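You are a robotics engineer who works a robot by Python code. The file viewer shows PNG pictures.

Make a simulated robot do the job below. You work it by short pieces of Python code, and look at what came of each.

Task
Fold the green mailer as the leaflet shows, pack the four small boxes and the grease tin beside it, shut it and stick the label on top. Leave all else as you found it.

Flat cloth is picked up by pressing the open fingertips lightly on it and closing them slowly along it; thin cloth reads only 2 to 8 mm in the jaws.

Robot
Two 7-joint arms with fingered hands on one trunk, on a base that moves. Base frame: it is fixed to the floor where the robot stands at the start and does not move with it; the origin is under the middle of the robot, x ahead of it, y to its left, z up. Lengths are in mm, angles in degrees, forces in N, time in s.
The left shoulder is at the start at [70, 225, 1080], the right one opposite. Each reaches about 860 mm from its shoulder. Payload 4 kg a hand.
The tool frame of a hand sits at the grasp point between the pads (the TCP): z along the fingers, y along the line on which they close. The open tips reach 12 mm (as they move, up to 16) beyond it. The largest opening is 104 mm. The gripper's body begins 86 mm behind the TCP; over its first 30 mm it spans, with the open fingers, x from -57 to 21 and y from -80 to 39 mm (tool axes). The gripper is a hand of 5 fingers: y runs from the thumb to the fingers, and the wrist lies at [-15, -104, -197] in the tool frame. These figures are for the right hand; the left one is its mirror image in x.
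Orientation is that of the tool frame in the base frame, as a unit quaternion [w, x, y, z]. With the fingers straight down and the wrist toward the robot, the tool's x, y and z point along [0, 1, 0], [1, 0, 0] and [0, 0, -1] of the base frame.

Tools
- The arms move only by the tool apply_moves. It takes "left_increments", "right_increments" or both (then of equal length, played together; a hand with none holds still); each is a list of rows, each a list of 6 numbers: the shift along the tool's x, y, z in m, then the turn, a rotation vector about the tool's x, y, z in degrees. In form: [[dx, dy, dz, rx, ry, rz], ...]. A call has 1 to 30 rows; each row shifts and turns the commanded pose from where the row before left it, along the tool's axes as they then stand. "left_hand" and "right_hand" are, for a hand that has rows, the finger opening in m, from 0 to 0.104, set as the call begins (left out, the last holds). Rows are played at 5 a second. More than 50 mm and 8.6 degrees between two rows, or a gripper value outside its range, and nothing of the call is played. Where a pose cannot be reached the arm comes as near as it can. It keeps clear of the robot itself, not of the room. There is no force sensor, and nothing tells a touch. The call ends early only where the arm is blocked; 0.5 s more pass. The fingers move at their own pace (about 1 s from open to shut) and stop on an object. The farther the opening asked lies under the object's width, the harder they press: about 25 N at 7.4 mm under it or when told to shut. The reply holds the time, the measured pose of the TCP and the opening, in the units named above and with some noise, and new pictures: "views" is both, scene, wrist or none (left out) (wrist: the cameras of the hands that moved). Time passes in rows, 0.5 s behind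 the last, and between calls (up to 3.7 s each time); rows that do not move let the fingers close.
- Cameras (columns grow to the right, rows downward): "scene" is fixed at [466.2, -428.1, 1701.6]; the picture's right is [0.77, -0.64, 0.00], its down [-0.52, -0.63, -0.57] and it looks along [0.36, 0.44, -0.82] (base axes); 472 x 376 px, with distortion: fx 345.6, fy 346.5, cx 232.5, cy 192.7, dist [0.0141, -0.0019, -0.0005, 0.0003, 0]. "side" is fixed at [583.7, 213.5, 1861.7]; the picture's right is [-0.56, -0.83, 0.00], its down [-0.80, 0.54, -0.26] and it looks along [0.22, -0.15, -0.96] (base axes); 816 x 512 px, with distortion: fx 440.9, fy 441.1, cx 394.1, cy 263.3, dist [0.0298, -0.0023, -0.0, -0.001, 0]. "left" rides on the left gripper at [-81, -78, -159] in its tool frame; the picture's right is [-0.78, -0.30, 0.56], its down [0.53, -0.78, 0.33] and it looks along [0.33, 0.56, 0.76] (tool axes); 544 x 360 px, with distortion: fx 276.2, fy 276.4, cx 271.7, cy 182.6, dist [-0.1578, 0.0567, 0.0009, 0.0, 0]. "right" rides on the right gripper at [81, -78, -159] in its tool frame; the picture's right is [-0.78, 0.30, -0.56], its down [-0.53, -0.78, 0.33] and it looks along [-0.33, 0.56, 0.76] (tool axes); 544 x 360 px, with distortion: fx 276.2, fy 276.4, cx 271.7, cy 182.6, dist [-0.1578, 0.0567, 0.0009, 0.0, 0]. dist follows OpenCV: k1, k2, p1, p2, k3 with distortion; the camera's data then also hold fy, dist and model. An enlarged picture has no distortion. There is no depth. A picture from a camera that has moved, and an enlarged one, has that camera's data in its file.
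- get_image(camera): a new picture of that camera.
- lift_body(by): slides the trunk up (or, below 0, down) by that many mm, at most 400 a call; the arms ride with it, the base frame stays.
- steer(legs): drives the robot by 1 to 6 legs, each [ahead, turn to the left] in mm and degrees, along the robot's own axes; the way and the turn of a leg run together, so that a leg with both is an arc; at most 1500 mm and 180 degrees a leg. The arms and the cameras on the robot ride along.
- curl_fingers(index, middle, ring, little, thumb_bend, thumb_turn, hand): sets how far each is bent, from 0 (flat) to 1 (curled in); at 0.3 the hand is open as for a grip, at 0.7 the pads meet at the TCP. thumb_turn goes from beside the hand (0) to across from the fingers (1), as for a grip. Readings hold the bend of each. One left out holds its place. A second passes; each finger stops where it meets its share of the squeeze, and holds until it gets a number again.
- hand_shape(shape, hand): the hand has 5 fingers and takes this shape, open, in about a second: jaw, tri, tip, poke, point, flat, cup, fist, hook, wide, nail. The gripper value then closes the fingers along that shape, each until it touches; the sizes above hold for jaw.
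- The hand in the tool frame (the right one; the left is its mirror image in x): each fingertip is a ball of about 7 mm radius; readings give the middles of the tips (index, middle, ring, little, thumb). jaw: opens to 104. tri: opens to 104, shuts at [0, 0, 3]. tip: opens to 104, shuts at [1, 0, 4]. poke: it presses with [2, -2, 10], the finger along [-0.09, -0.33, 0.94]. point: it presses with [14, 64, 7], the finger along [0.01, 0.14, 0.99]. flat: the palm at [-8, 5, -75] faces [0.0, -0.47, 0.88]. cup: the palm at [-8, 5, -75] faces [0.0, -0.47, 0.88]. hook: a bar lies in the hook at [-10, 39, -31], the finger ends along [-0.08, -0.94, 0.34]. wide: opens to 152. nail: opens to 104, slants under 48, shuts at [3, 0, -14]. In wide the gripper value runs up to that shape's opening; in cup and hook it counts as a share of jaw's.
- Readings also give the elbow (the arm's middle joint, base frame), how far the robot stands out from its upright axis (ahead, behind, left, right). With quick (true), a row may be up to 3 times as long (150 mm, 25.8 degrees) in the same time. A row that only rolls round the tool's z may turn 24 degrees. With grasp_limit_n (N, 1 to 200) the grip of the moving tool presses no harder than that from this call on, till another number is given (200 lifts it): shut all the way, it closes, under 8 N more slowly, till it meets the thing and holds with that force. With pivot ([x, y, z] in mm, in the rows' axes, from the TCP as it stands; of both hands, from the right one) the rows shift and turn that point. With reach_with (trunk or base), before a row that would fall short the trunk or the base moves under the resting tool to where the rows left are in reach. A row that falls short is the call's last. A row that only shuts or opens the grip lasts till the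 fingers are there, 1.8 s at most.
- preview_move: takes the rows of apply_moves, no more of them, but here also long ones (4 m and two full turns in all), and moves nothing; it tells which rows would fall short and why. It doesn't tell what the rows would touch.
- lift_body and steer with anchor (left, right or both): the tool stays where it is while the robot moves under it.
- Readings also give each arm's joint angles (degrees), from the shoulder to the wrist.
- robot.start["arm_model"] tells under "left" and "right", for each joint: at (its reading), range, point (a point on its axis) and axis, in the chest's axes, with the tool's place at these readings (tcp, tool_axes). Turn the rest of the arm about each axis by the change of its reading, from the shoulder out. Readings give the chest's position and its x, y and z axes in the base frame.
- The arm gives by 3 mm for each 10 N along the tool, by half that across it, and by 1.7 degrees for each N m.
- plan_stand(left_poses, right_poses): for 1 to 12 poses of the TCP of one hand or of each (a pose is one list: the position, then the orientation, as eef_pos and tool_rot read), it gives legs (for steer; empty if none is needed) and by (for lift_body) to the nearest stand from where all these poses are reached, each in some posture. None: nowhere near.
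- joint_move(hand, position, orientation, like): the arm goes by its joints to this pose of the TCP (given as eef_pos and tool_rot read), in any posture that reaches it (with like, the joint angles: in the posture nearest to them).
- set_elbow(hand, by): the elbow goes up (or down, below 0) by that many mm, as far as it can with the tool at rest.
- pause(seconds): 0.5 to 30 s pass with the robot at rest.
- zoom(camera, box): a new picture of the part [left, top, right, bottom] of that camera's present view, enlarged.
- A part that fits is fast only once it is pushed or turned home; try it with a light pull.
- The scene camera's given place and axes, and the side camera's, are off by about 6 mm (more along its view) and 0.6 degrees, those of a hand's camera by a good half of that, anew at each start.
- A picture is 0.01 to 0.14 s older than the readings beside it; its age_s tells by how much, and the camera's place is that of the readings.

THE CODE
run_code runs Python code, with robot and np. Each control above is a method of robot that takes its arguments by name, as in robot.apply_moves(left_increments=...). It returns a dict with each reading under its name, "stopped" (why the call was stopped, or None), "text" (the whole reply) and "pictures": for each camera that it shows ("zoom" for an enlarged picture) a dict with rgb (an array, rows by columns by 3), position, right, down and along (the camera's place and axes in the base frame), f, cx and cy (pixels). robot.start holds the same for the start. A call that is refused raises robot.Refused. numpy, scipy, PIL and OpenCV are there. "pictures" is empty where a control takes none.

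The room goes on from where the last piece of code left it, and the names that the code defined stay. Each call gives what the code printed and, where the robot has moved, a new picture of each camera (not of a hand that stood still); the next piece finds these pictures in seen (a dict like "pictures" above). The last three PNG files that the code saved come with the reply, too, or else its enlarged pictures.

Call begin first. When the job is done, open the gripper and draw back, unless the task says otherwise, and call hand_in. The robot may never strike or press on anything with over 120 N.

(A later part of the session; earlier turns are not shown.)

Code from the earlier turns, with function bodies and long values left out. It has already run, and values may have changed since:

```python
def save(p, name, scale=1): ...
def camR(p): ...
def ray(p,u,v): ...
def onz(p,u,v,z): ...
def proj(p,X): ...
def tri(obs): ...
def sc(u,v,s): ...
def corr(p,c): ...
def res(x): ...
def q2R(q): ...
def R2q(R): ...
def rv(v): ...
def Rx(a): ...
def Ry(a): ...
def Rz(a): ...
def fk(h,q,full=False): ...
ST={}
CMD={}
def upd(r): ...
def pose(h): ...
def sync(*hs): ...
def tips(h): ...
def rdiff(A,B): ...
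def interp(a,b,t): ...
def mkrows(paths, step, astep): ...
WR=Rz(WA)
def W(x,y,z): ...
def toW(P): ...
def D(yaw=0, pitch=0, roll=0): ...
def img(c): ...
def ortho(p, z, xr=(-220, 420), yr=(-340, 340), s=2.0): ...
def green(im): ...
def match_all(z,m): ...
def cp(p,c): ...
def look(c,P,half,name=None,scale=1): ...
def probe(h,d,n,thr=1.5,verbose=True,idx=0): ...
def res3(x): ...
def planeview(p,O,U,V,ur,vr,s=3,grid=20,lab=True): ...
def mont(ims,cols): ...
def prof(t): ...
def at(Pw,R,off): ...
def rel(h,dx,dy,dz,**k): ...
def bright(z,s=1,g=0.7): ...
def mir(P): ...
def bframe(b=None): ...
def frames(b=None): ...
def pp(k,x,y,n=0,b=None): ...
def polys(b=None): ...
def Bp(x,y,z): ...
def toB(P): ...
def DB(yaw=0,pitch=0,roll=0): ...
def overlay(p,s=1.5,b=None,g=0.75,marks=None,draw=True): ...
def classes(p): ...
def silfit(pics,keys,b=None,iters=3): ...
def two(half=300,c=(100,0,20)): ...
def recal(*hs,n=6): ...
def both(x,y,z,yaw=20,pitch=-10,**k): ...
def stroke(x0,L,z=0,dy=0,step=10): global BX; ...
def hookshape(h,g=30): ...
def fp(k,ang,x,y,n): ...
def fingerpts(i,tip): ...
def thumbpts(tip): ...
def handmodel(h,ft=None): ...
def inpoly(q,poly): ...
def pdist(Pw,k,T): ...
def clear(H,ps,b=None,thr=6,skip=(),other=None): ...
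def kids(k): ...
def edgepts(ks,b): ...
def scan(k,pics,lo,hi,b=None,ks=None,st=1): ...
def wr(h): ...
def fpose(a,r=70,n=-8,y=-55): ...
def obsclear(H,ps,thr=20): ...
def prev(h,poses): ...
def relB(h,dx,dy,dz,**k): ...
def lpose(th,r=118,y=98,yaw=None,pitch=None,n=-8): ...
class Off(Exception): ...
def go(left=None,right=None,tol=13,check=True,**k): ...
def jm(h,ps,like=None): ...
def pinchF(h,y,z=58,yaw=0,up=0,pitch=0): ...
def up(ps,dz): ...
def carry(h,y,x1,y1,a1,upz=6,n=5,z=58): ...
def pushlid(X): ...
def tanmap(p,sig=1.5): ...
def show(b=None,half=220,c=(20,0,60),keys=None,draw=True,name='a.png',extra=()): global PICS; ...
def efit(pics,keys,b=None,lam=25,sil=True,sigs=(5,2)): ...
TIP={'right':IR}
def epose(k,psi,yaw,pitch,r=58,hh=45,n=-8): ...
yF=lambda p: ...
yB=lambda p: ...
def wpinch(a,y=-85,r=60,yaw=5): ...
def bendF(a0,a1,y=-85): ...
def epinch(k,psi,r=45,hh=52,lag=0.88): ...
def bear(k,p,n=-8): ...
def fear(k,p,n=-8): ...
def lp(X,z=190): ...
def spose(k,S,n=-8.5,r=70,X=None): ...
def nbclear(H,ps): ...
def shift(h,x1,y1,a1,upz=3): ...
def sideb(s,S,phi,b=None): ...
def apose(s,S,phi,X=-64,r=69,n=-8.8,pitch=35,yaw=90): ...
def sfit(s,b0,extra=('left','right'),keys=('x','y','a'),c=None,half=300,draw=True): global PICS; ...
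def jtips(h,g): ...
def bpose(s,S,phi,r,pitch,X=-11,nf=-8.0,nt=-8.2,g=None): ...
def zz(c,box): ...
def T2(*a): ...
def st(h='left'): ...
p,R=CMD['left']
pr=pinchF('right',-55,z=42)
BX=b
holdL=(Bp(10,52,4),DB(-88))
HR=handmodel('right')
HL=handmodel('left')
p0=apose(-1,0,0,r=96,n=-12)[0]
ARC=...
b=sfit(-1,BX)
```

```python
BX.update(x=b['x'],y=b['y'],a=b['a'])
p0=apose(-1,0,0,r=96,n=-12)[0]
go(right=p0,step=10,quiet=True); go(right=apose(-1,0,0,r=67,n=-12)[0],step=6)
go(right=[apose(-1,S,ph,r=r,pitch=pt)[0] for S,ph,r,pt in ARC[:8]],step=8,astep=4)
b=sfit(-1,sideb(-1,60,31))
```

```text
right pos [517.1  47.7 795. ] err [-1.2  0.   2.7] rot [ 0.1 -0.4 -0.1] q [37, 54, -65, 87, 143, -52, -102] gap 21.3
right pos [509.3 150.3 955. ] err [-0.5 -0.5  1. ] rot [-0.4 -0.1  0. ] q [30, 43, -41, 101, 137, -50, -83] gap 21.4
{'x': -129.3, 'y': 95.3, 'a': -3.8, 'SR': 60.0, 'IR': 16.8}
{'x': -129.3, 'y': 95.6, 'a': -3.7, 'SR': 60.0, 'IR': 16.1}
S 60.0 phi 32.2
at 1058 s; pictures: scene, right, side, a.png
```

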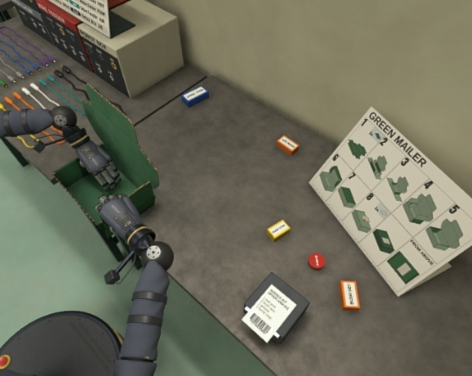

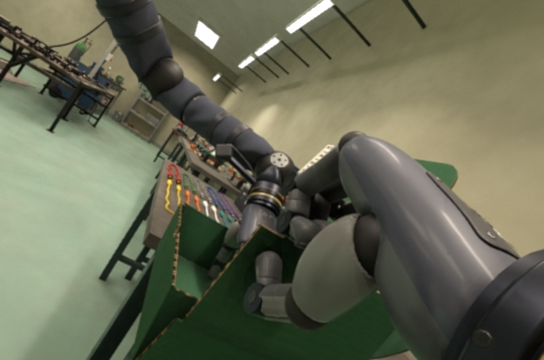

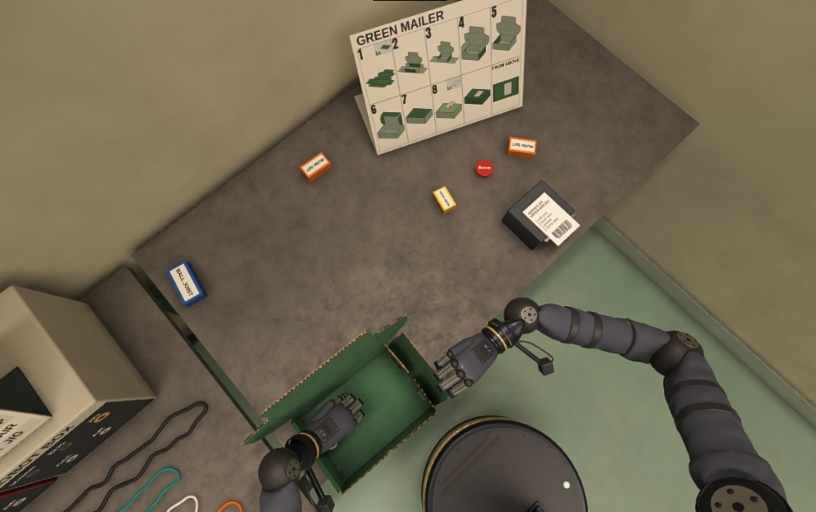

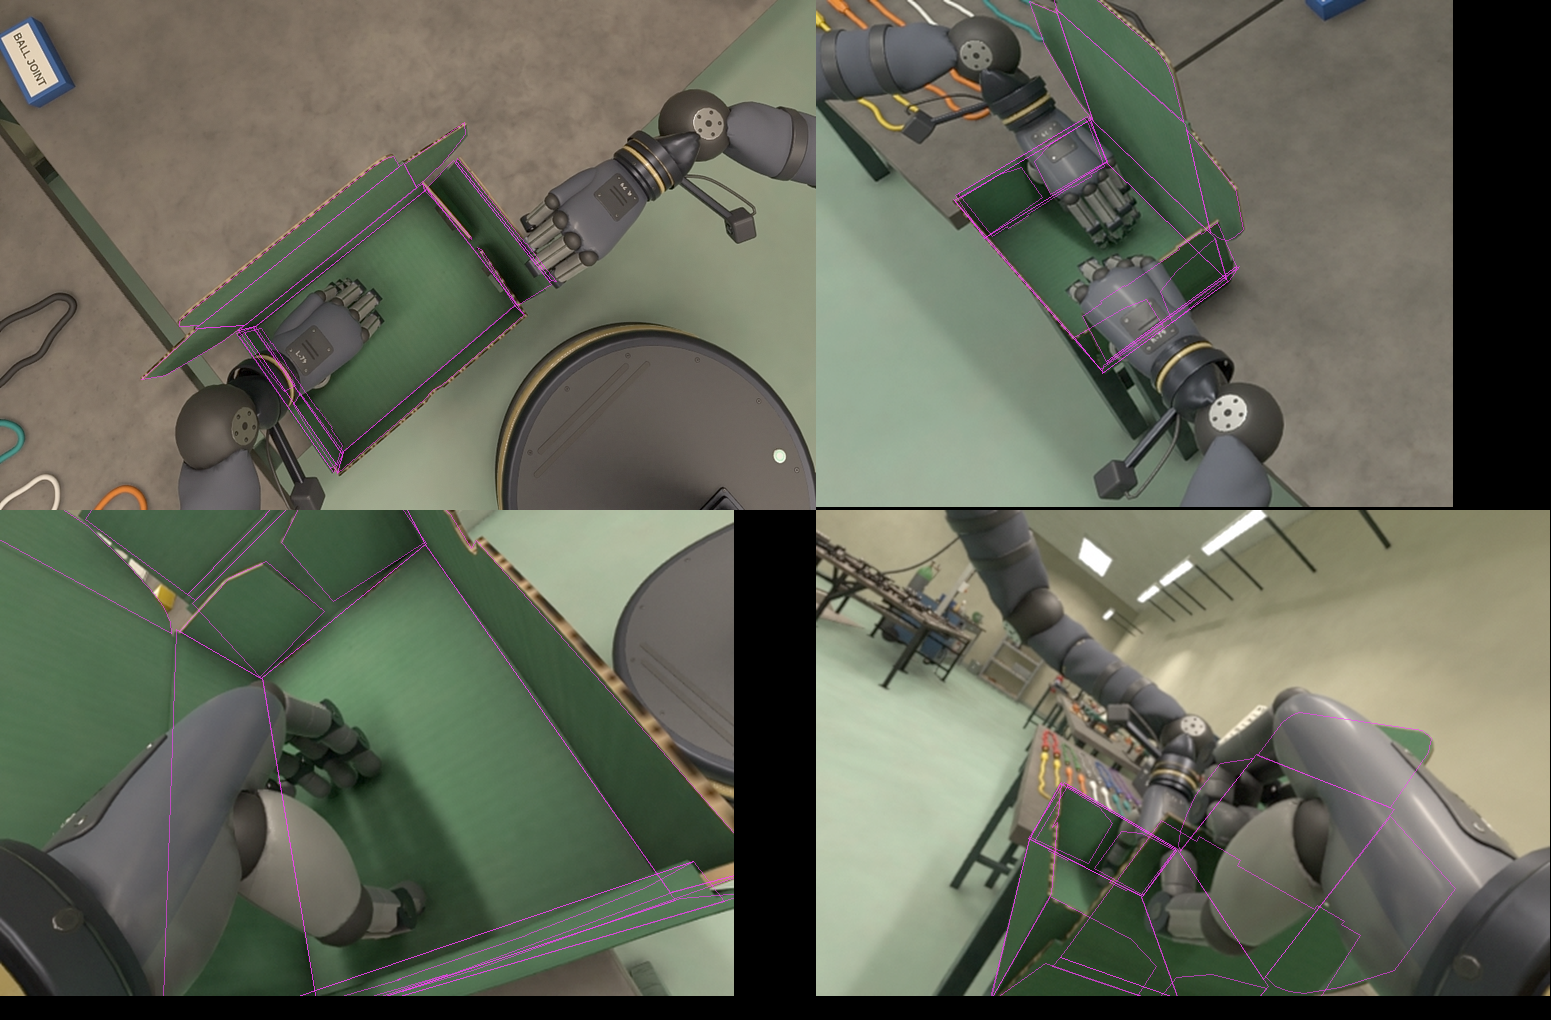

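```python
BX.update(x=b['x'],y=b['y'],a=b['a'])
go(right=[apose(-1,S,ph,r=r,pitch=pt)[0] for S,ph,r,pt in ARC[8:14]],step=8,astep=4)
b=sfit(-1,sideb(-1,90,80))
```

```text
right pos [500.2 266.  901.6] err [-0.4 -0.2  1.7] rot [-0.1 -0.   0.1] q [70, 27, -83, 99, 90, -44, -23] gap 20.9
{'x': -129.3, 'y': 97.1, 'a': -3.7, 'SR': 88.0, 'IR': 40.1}
{'x': -129.3, 'y': 97.1, 'a': -3.7, 'SR': 88.6, 'IR': 39.4}
S 88.6 phi 79.4
at 1062 s; pictures: scene, right, side, a.png
```

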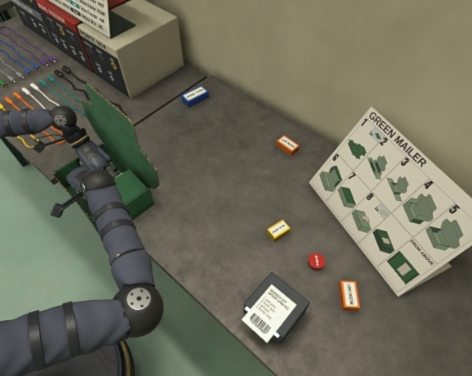

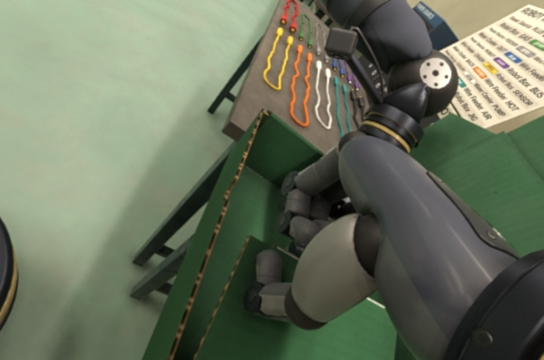

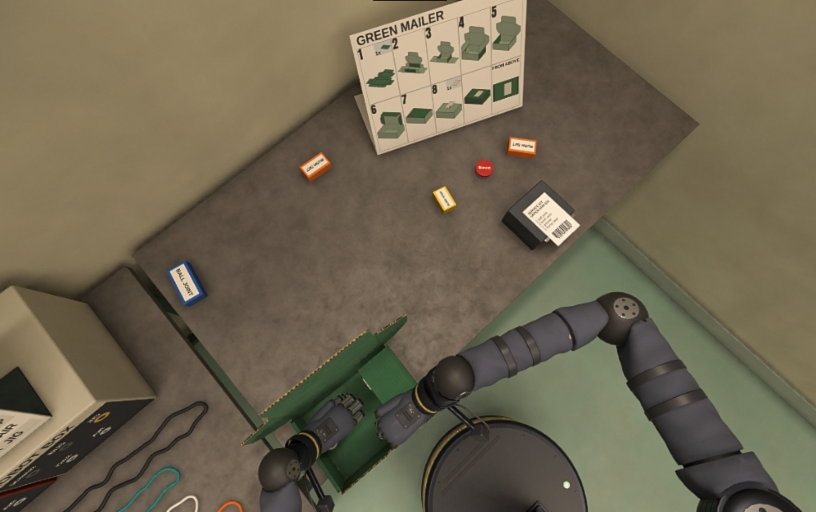

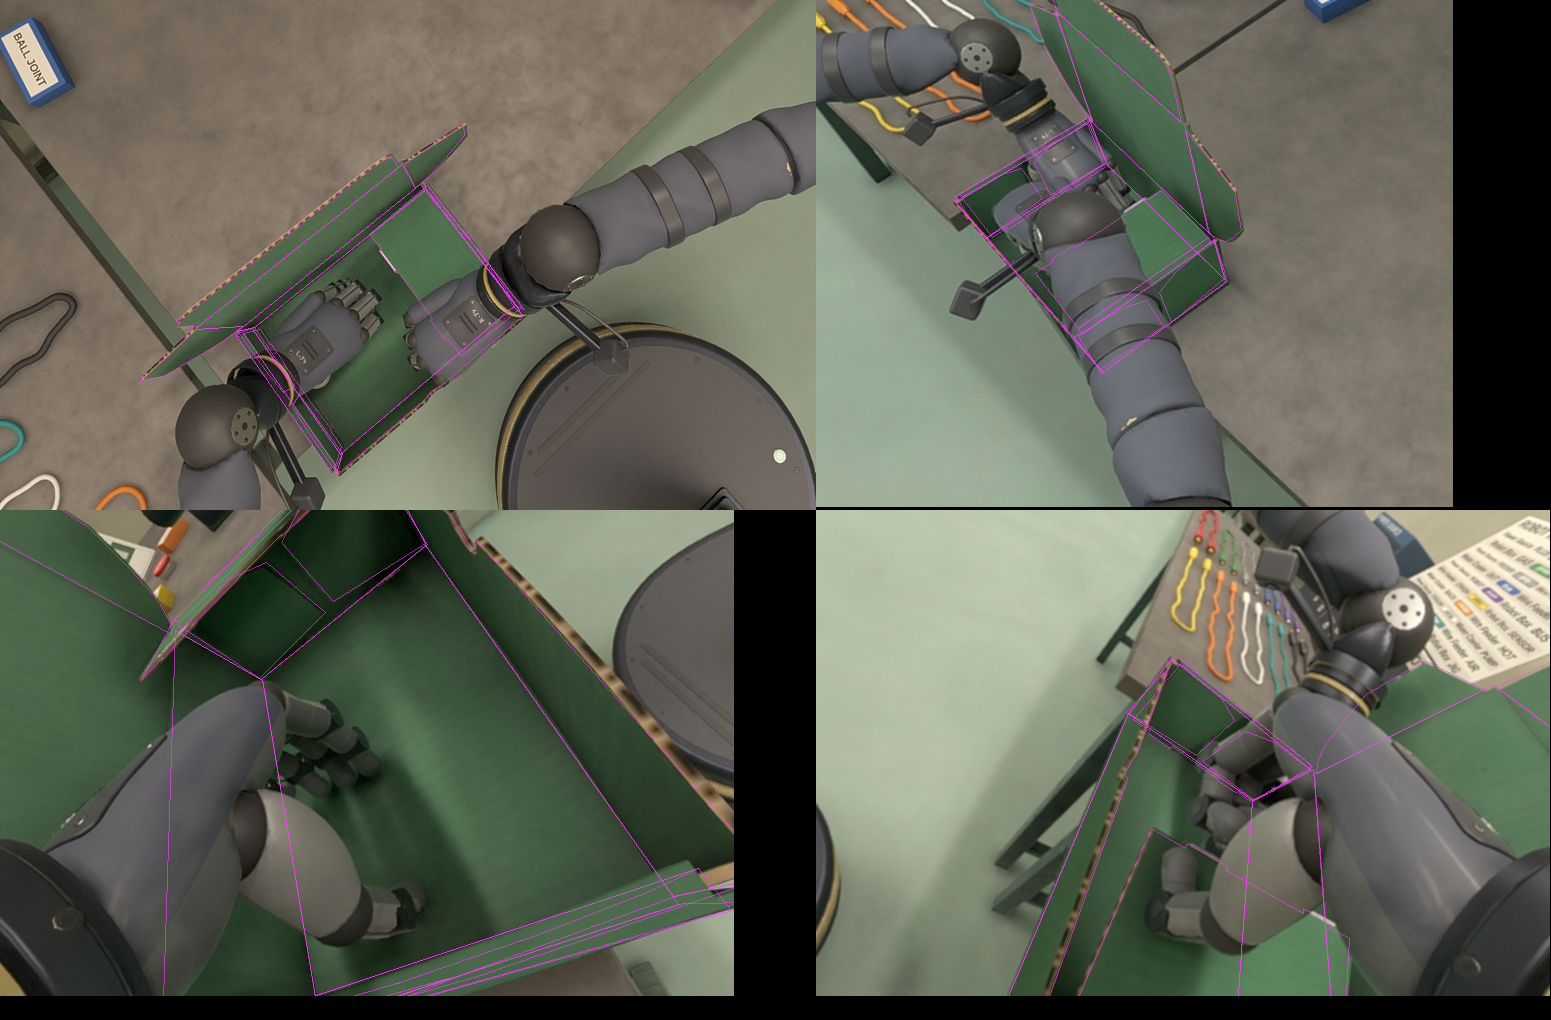

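```python
BX.update(x=b['x'],y=b['y'],a=b['a'])
go(right=[apose(-1,S,ph,r=r,pitch=pt)[0] for S,ph,r,pt in ARC[14:]],step=8,astep=4,hold=2)
REL=[(90,80,64,12),(90,60,65,24),(85,45,66,32),(75,36,67,40),(65,30,68,46),(55,26,68,50)]
go(right=[apose(-1,S,ph,r=r,pitch=pt)[0] for S,ph,r,pt in REL],step=10,astep=5)
relB('right',0,-50,50,quiet=True)
upd(robot.hand_shape(shape='jaw',hand='right')); go(rg=64,hold=3,quiet=True)
b=sfit(-1,sideb(-1,67,55),keys=('x','y','a','F','B','eFR','eBR'))
```

```text
right pos [500.1 269.2 872.7] err [-0.3  0.8  2.7] rot [ 0.1 -0.1  0.1] q [75, 19, -89, 94, 84, -53, -15] gap 20.8
right pos [511.2 134.5 953.2] err [-0.2 -0.2  2.5] rot [-0.2 -0.5  0.2] q [34, 47, -45, 102, 138, -48, -82] gap 21.0
{'x': -129.9, 'y': 97.1, 'a': -3.6, 'F': 86.5, 'B': 87.8, 'eFR': 86.2, 'eBR': 86.0, 'SR': 63.2, 'IR': 28.8}
{'x': -130.7, 'y': 97.1, 'a': -3.7, 'F': 87.1, 'B': 87.6, 'eFR': 86.2, 'eBR': 86.0, 'SR': 63.2, 'IR': 28.1}
S 63.2 phi 56.2
at 1072 s; pictures: scene, right, side, a.png
```

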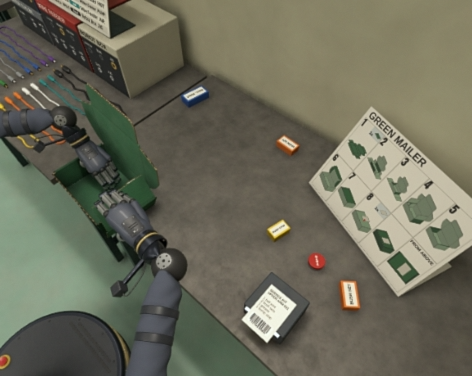

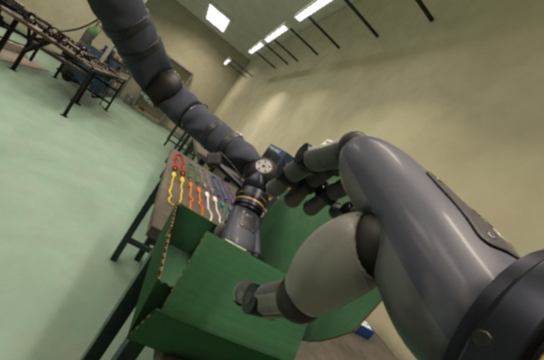

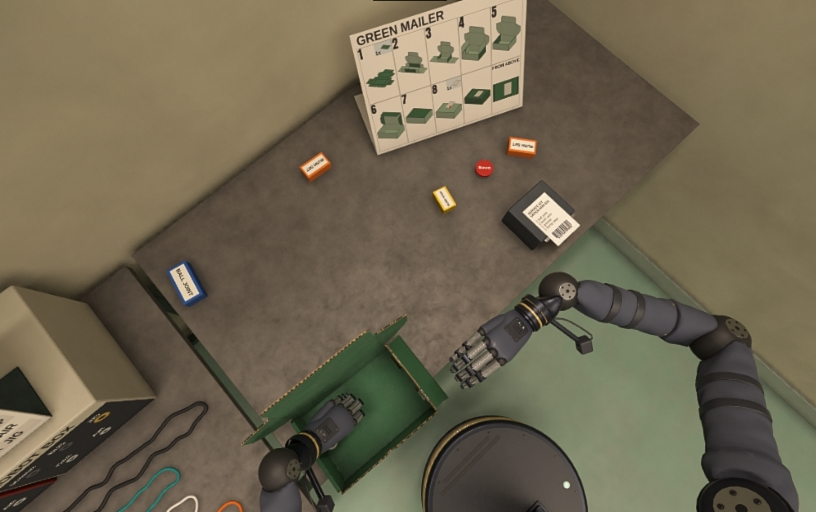

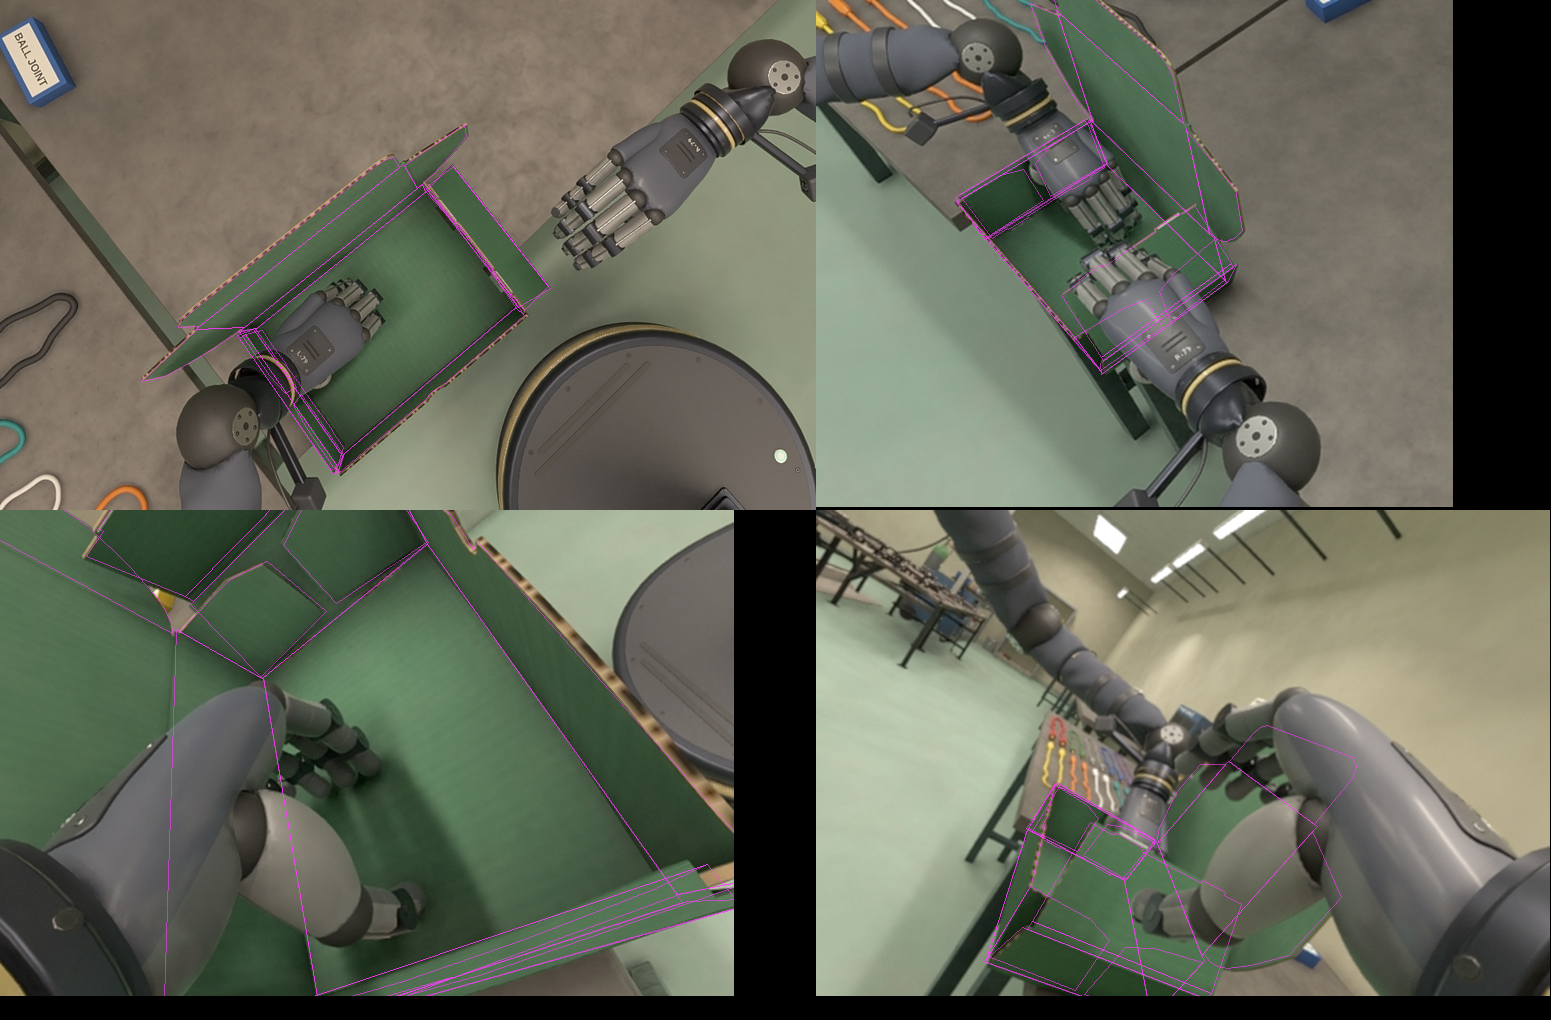

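```python
BX=b; HL=handmodel('left')
PB=[(63,56,60,57,64),(77,57,60,49,64),(90,60,60,42,64),(90,75,60,33,64),(90,90,59,25,64),(90,100,59,20,64)]
PB2=[(90,112,58,15),(90,122,58,11),(90,130,57,8),(90,137,57,6),(90,144,56,4),(90,150,56,3)]
for S,ph,r,pt,*g in PB+PB2:
    ps,g,bb,f,t=bpose(-1,S,ph,r,pt,g=g[0] if g else None); H=handmodel('right',jtips('right',g))
    print(S,ph,'g %.0f'%g,f[1:].round(),t[1:].round(),clear(H,ps,bb,thr=5,other=(HL,CMD['left'])))
p1=bpose(-1,63,56,60,57,g=64)[0]; p0=(p1[0]+WR@Rz(BX['a'])@np.array([0,-30,12.]),p1[1])
go(right=[(p0[0]+WR@np.array([0,-30,20.]),p0[1]),p0])
go(right=[bpose(-1,S,ph,r,pt,g=g)[0] for S,ph,r,pt,g in PB],step=7,astep=3)
b=sfit(-1,sideb(-1,90,100))
```

```text
63 56 g 64 [-142.  136.] [-185.   70.] mid3/IR:-0 idx3/IR:-0 ring3/IR:4
77 57 g 64 [-107.  135.] [-159.   76.] idx3/IR:-0 mid3/IR:-0 ring3/IR:4
90 60 g 64 [-75. 125.] [-134.   72.] th3/eFR:-2 th3/SR:-1 idx3/IR:-0 mid3/IR:-0 th3/PR:4 ring3/IR:4
90 75 g 64 [-67. 111.] [-133.   68.] th3/eFR:-4 th3/SR:-2 idx3/IR:-0 mid3/IR:-0 ring3/IR:4 th3/PR:4
90 90 g 64 [-63.  95.] [-134.   61.] th3/eFR:-3 th3/SR:-1 idx3/IR:-0 mid3/IR:-0 ring3/IR:4
90 100 g 64 [-62.  84.] [-136.   57.] th3/eFR:-1 idx3/IR:-0 mid3/IR:-0 th3/SR:1 ring3/IR:4
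90 112 g 59 [-64.  71.] [-135.   52.] th3/eFR:-2 idx3/IR:-0 mid3/IR:-0 th3/SR:-0 th2/eFR:3 ring3/IR:4
90 122 g 54 [-67.  61.] [-135.   48.] th3/eFR:-2 idx3/IR:-0 mid3/IR:-0 th3/SR:-0 th2/eFR:2 ring3/IR:3
90 130 g 49 [-72.  54.] [-135.   45.] th3/eFR:-2 idx3/IR:-0 mid3/IR:-0 th3/SR:-0 th2/eFR:2 ring3/IR:3
90 137 g 45 [-76.  48.] [-135.   42.] th3/eFR:-2 idx3/IR:-0 mid3/IR:-0 th3/SR:-0 th2/eFR:2 ring3/IR:3
90 144 g 40 [-81.  43.] [-135.   39.] th3/eFR:-2 idx3/IR:-0 mid3/IR:-0 th3/SR:-0 th2/eFR:2 ring3/IR:3
90 150 g 35 [-85.  39.] [-135.   36.] th3/eFR:-2 idx3/IR:-0 mid3/IR:-0 th3/SR:-0 th2/eFR:2 ring3/IR:2
right pos [561.8 112.4 921.7] err [-1.8  0.9  1.1] rot [ 0.2 -0.2  0. ] q [31, 39, -38, 84, 142, -63, -92] gap 64.4
right pos [555.4 205.8 880.2] err [-0.3 -1.6  2.9] rot [-0.2 -0.2  0.2] q [58, 34, -69, 91, 104, -48, -50] gap 63.7
{'x': -130.7, 'y': 97.1, 'a': -3.6, 'SR': 90.0, 'IR': 46.2}
{'x': -130.8, 'y': 97.1, 'a': -3.6, 'SR': 90.0, 'IR': 48.1}
S 90.0 phi 96.2
at 1079 s; pictures: scene, right, side, a.png
```

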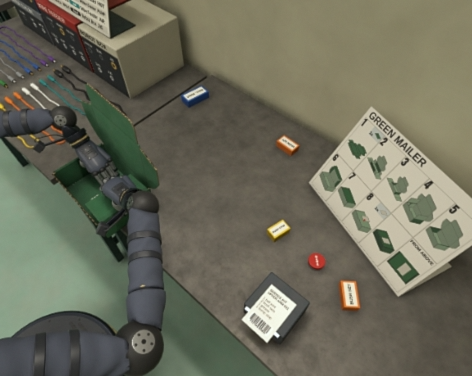

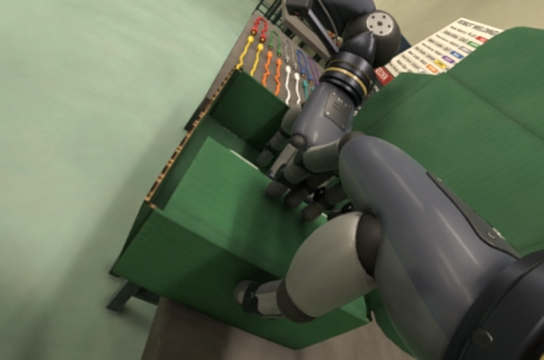

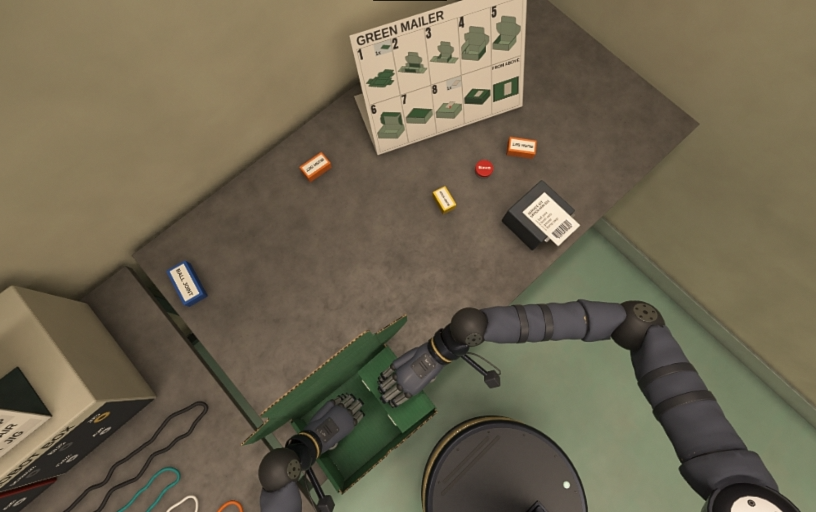

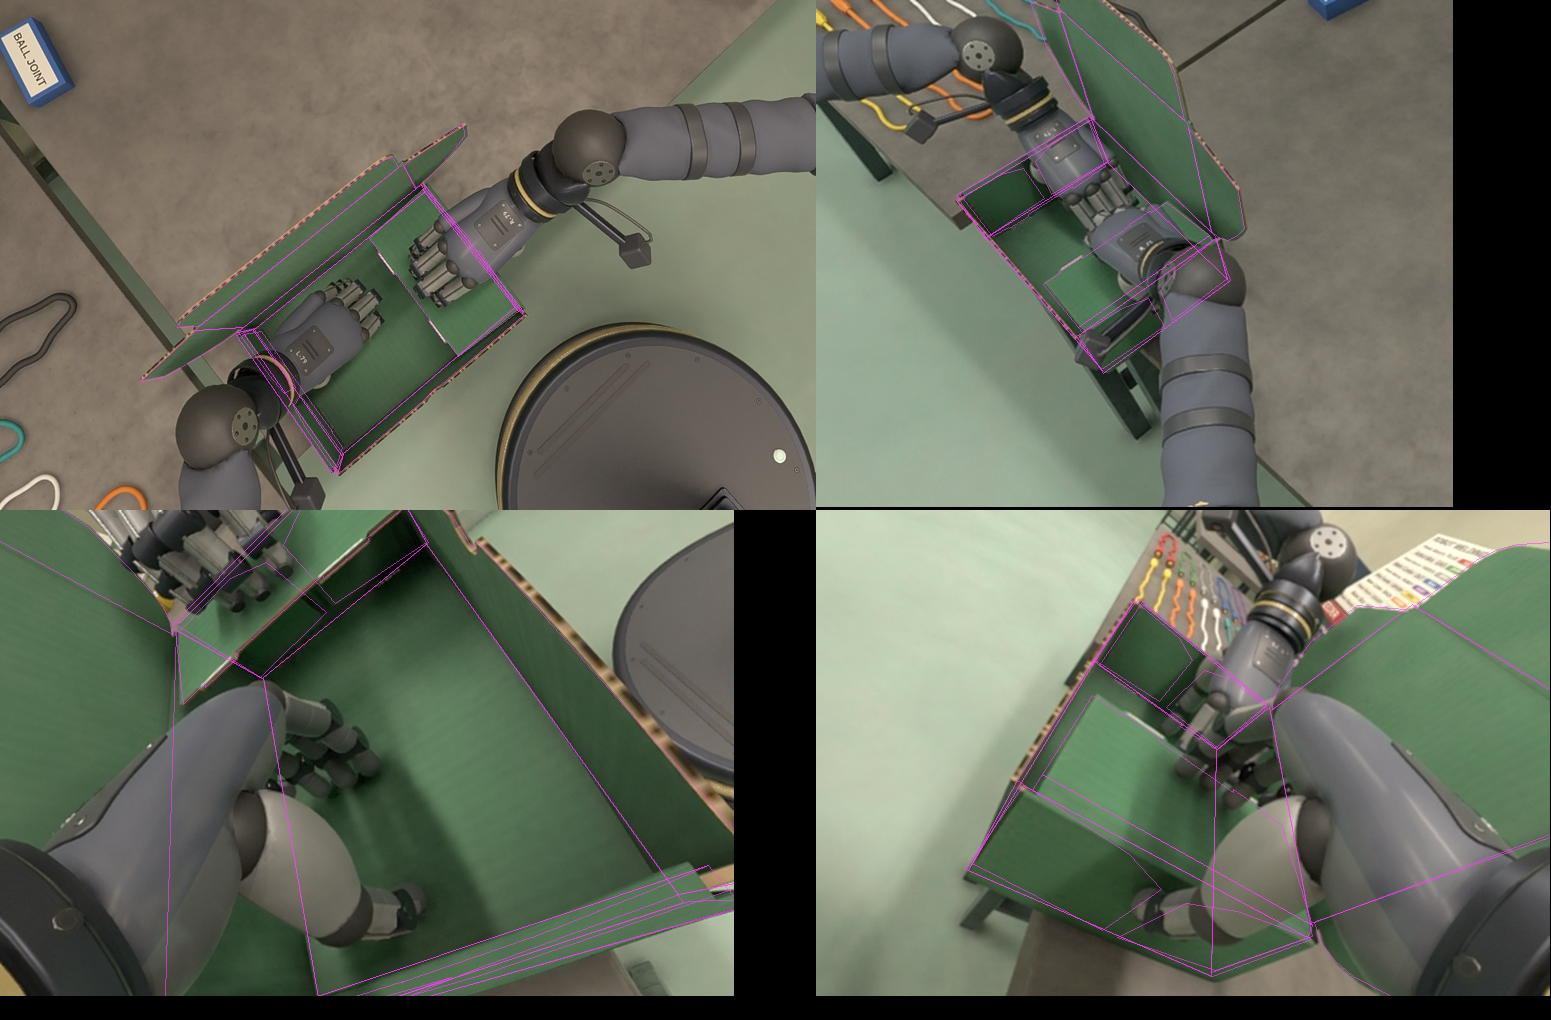

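```python
BX.update(x=b['x'],y=b['y'],a=b['a'])
for S,ph,r,pt in PB2+[(90,157,55,2),(90,163,54,1),(90,169,53,0)]:
    ps,g,bb,f,t=bpose(-1,S,ph,r,pt)
    go(right=ps,rg=g,step=6,astep=3,quiet=True); print(ph,round(g),end=' '); st('right')
ps,g,bb,f,t=bpose(-1,90,180,51,0)
go(right=ps,rg=0,lim=200,step=2,hold=5,quiet=True); st('right')
upd(robot.pause(seconds=1)); st('right')
p=zz('left',[110,0,340,152]); bright(p,1.35,.6).save('a.png')
```

```text
112 59 [-0.4 -2.3  3. ] 57.3 [[-67.5, 73.7], [-66.3, 74.4], [-71.5, 76.9], [-136.4, 57.1]]
122 54 [ 0.4 -0.8  3.9] 54.9 [[-68.9, 64.9], [-67.2, 65.9], [-73.3, 68.0], [-136.7, 52.9]]
130 49 [ 0.3 -1.   4.6] 51.3 [[-71.8, 59.8], [-69.9, 59.4], [-76.2, 62.7], [-137.0, 51.0]]
137 45 [ 0.5 -1.4  3.5] 46.8 [[-76.9, 51.4], [-76.1, 51.8], [-80.1, 56.0], [-137.8, 46.3]]
144 40 [ 1.1 -1.3  4.7] 41.1 [[-83.5, 49.0], [-81.6, 47.9], [-86.1, 51.7], [-137.0, 45.4]]
150 35 [-0.7 -3.7  6. ] 35.2 [[-91.9, 45.7], [-91.4, 46.1], [-92.1, 48.5], [-135.9, 44.8]]
157 29 [-0.2 -3.   4. ] 28.1 [[-98.9, 40.0], [-98.1, 41.3], [-96.6, 43.8], [-130.8, 41.6]]
163 24 [-0.6  0.1  5.5] 25.2 [[-99.9, 39.7], [-98.3, 39.4], [-99.5, 42.6], [-132.0, 40.3]]
169 18 [0.2 0.7 6.1] 20.8 [[-102.0, 38.9], [-101.4, 39.4], [-102.0, 42.1], [-133.3, 40.2]]
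[-0.1  4.1  7.9] 19.5 [[-102.4, 39.7], [-102.9, 40.1], [-103.6, 42.8], [-132.3, 40.9]]
[-0.1  4.1  7.9] 19.5 [[-102.5, 39.7], [-102.9, 40.1], [-103.5, 42.8], [-132.3, 40.9]]
at 1088 s; pictures: scene, right, side, a.png
```

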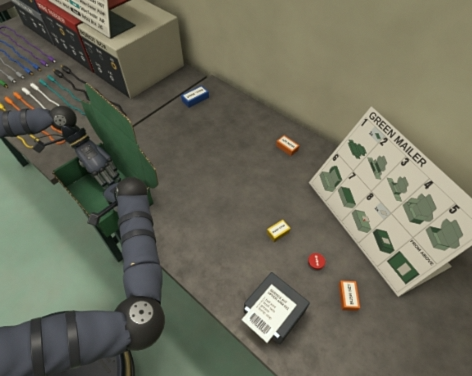

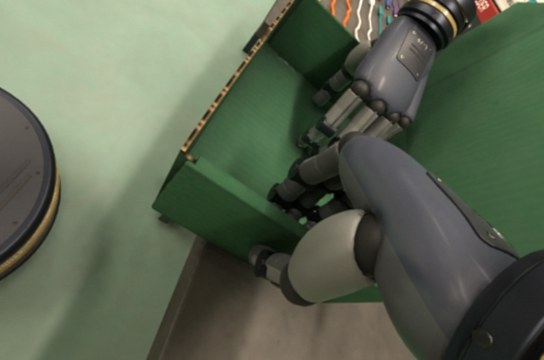

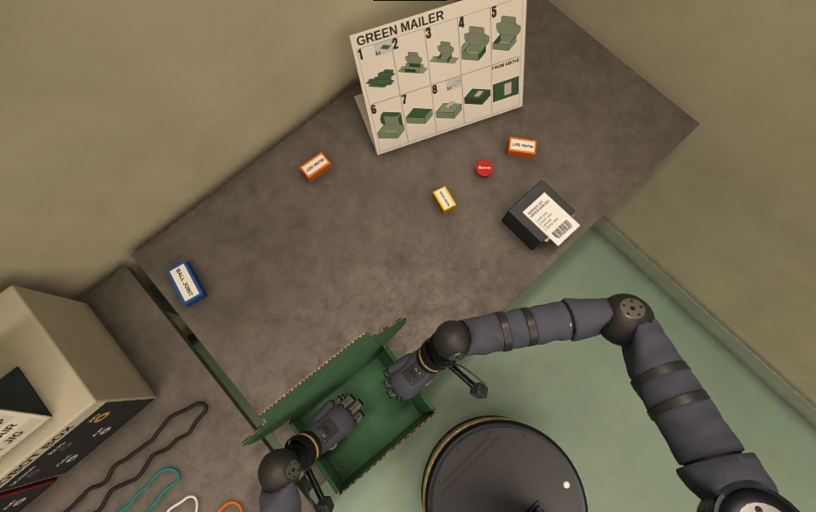

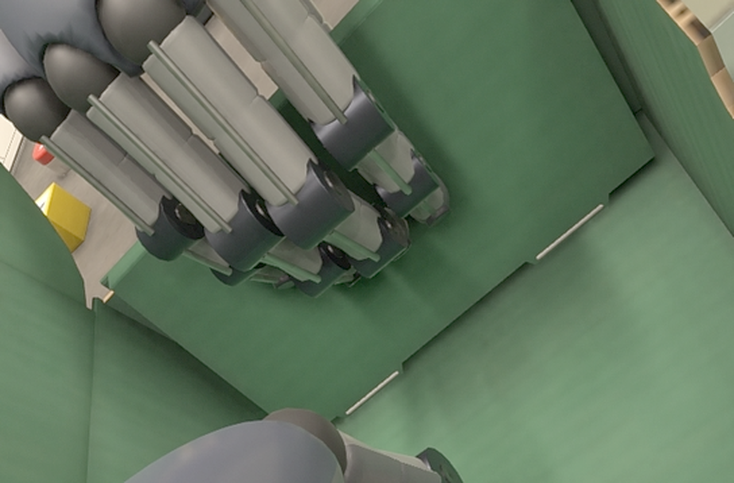

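```python
for i in range(4):
    relB('right',0,0,3,quiet=True,hold=2); st('right')
    if ST['right_finger_gap']<9: break
upd(robot.pause(seconds=1)); st('right')
p=zz('left',[110,0,340,152]); bright(p,1.35,.6).save('a.png')
```

```text
[-0.7  2.6  5.7] 19.5 [[-104.0, 40.5], [-104.5, 40.9], [-105.1, 43.5], [-133.9, 41.7]]
[-2.3  2.5  2.5] 17.9 [[-104.3, 39.0], [-104.1, 41.2], [-105.6, 43.0], [-134.0, 41.5]]
[-1.4  1.3  0.1] 17.8 [[-105.9, 40.9], [-106.8, 41.8], [-107.7, 43.7], [-135.1, 42.2]]
[-0.   0.1  1.5] 13.1 [[-110.1, 44.6], [-109.9, 45.5], [-110.3, 48.2], [-134.5, 46.3]]
[-0.3 -0.2  2. ] 13.0 [[-111.5, 46.1], [-111.3, 46.5], [-111.5, 48.7], [-134.7, 46.8]]
at 1093 s; pictures: scene, right, left, side, a.png
```

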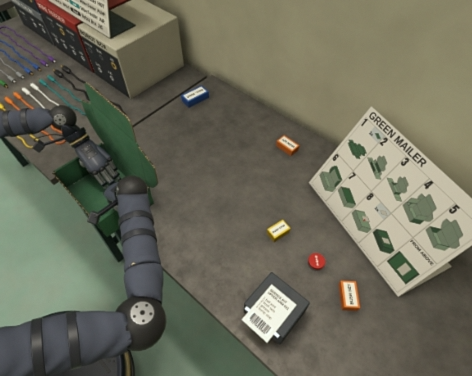

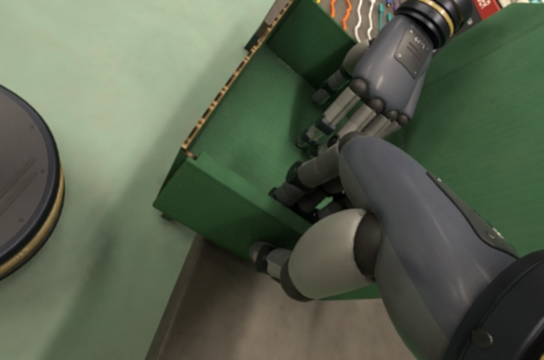

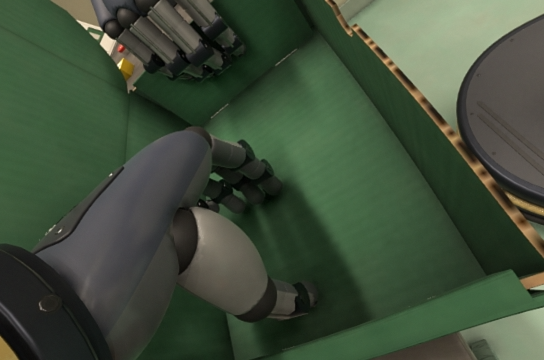

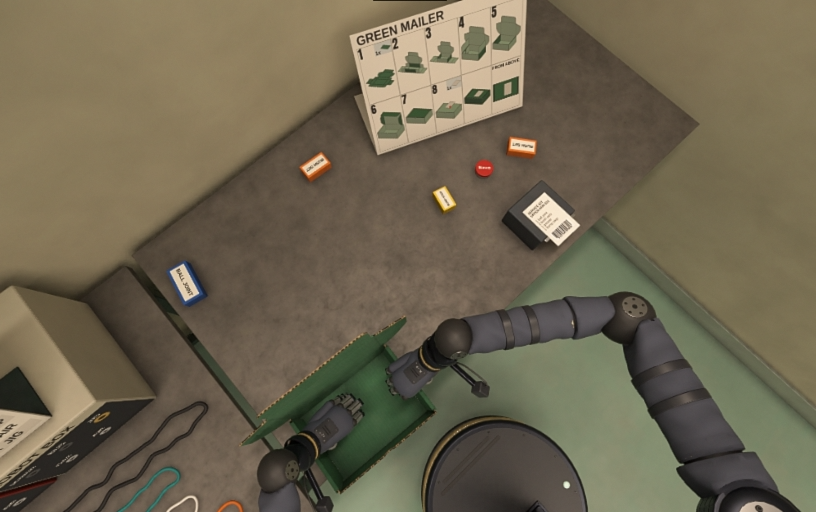

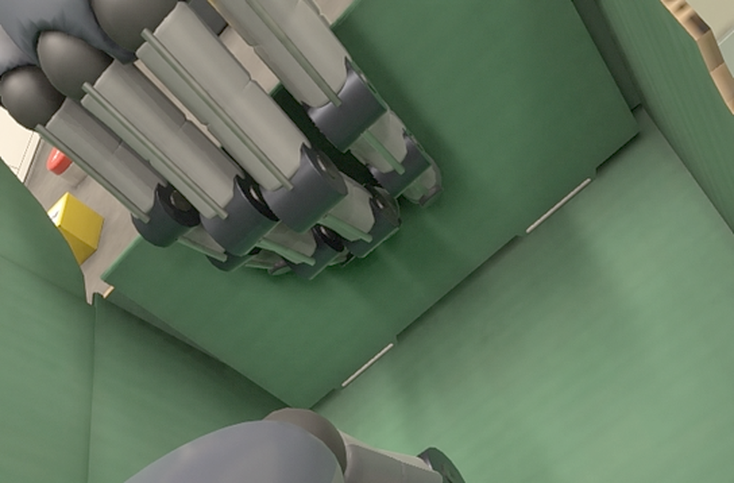

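```python
for i in range(3):
    relB('right',0,0,2,quiet=True,hold=3,rg=0,lim=200); st('right')
    if ST['right_finger_gap']<7: break
upd(robot.pause(seconds=1)); st('right')
p=zz('left',[110,0,340,152]); bright(p,1.35,.6).save('a.png')
```

```text
[-1.7 -1.2  1.7] 6.3 [[-115.8, 47.4], [-116.4, 49.2], [-114.6, 51.9], [-133.7, 48.4]]
[-1.6 -1.2  1.8] 6.3 [[-115.8, 47.5], [-116.4, 49.3], [-114.6, 52.0], [-133.7, 48.5]]
at 1096 s; pictures: scene, right, side, a.png
```

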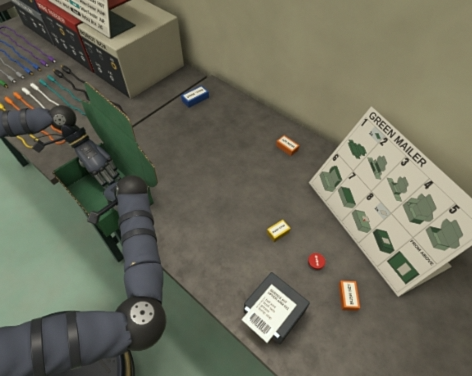

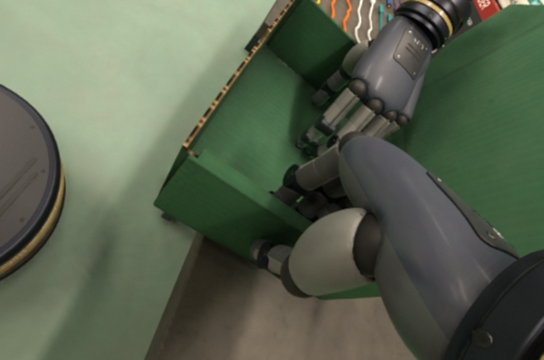

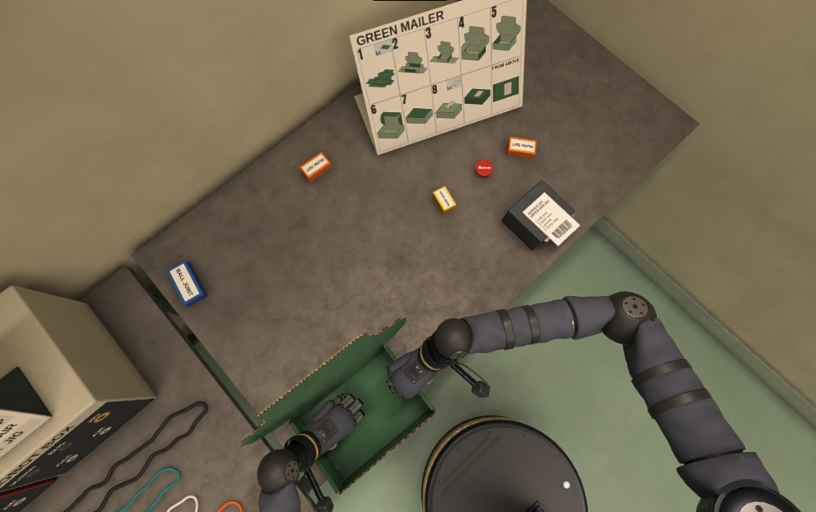

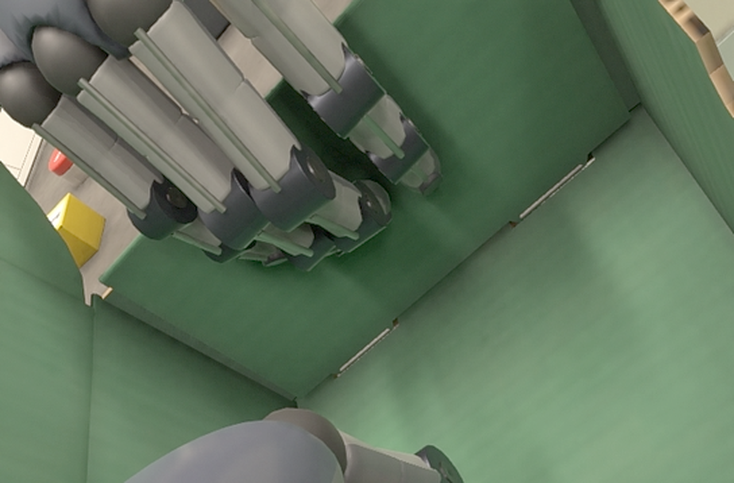

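```python
relB('right',0,0,-3,quiet=True,hold=2); st('right'); relB('right',0,0,2,quiet=True,hold=1)
go(rg=50,hold=4,quiet=True)
p1=zz('left',[110,0,340,152])
relB('right',0,0,80,step=15,quiet=True)
p2=zz('left',[110,0,340,152]); p3=look('side',Bp(0,-115,30),90); p4=wr('right')
mont([bright(p1,1.35,.6),bright(p2,1.35,.6),bright(p3,.9,.6),bright(p4,1.35,.6)],2).save('a.png')
```

```text
[-0.1  0.3  2.3] 6.1 [[-114.3, 45.0], [-114.9, 46.8], [-113.1, 49.9], [-132.3, 46.0]]
at 1102 s; pictures: scene, right, side, a.png
```

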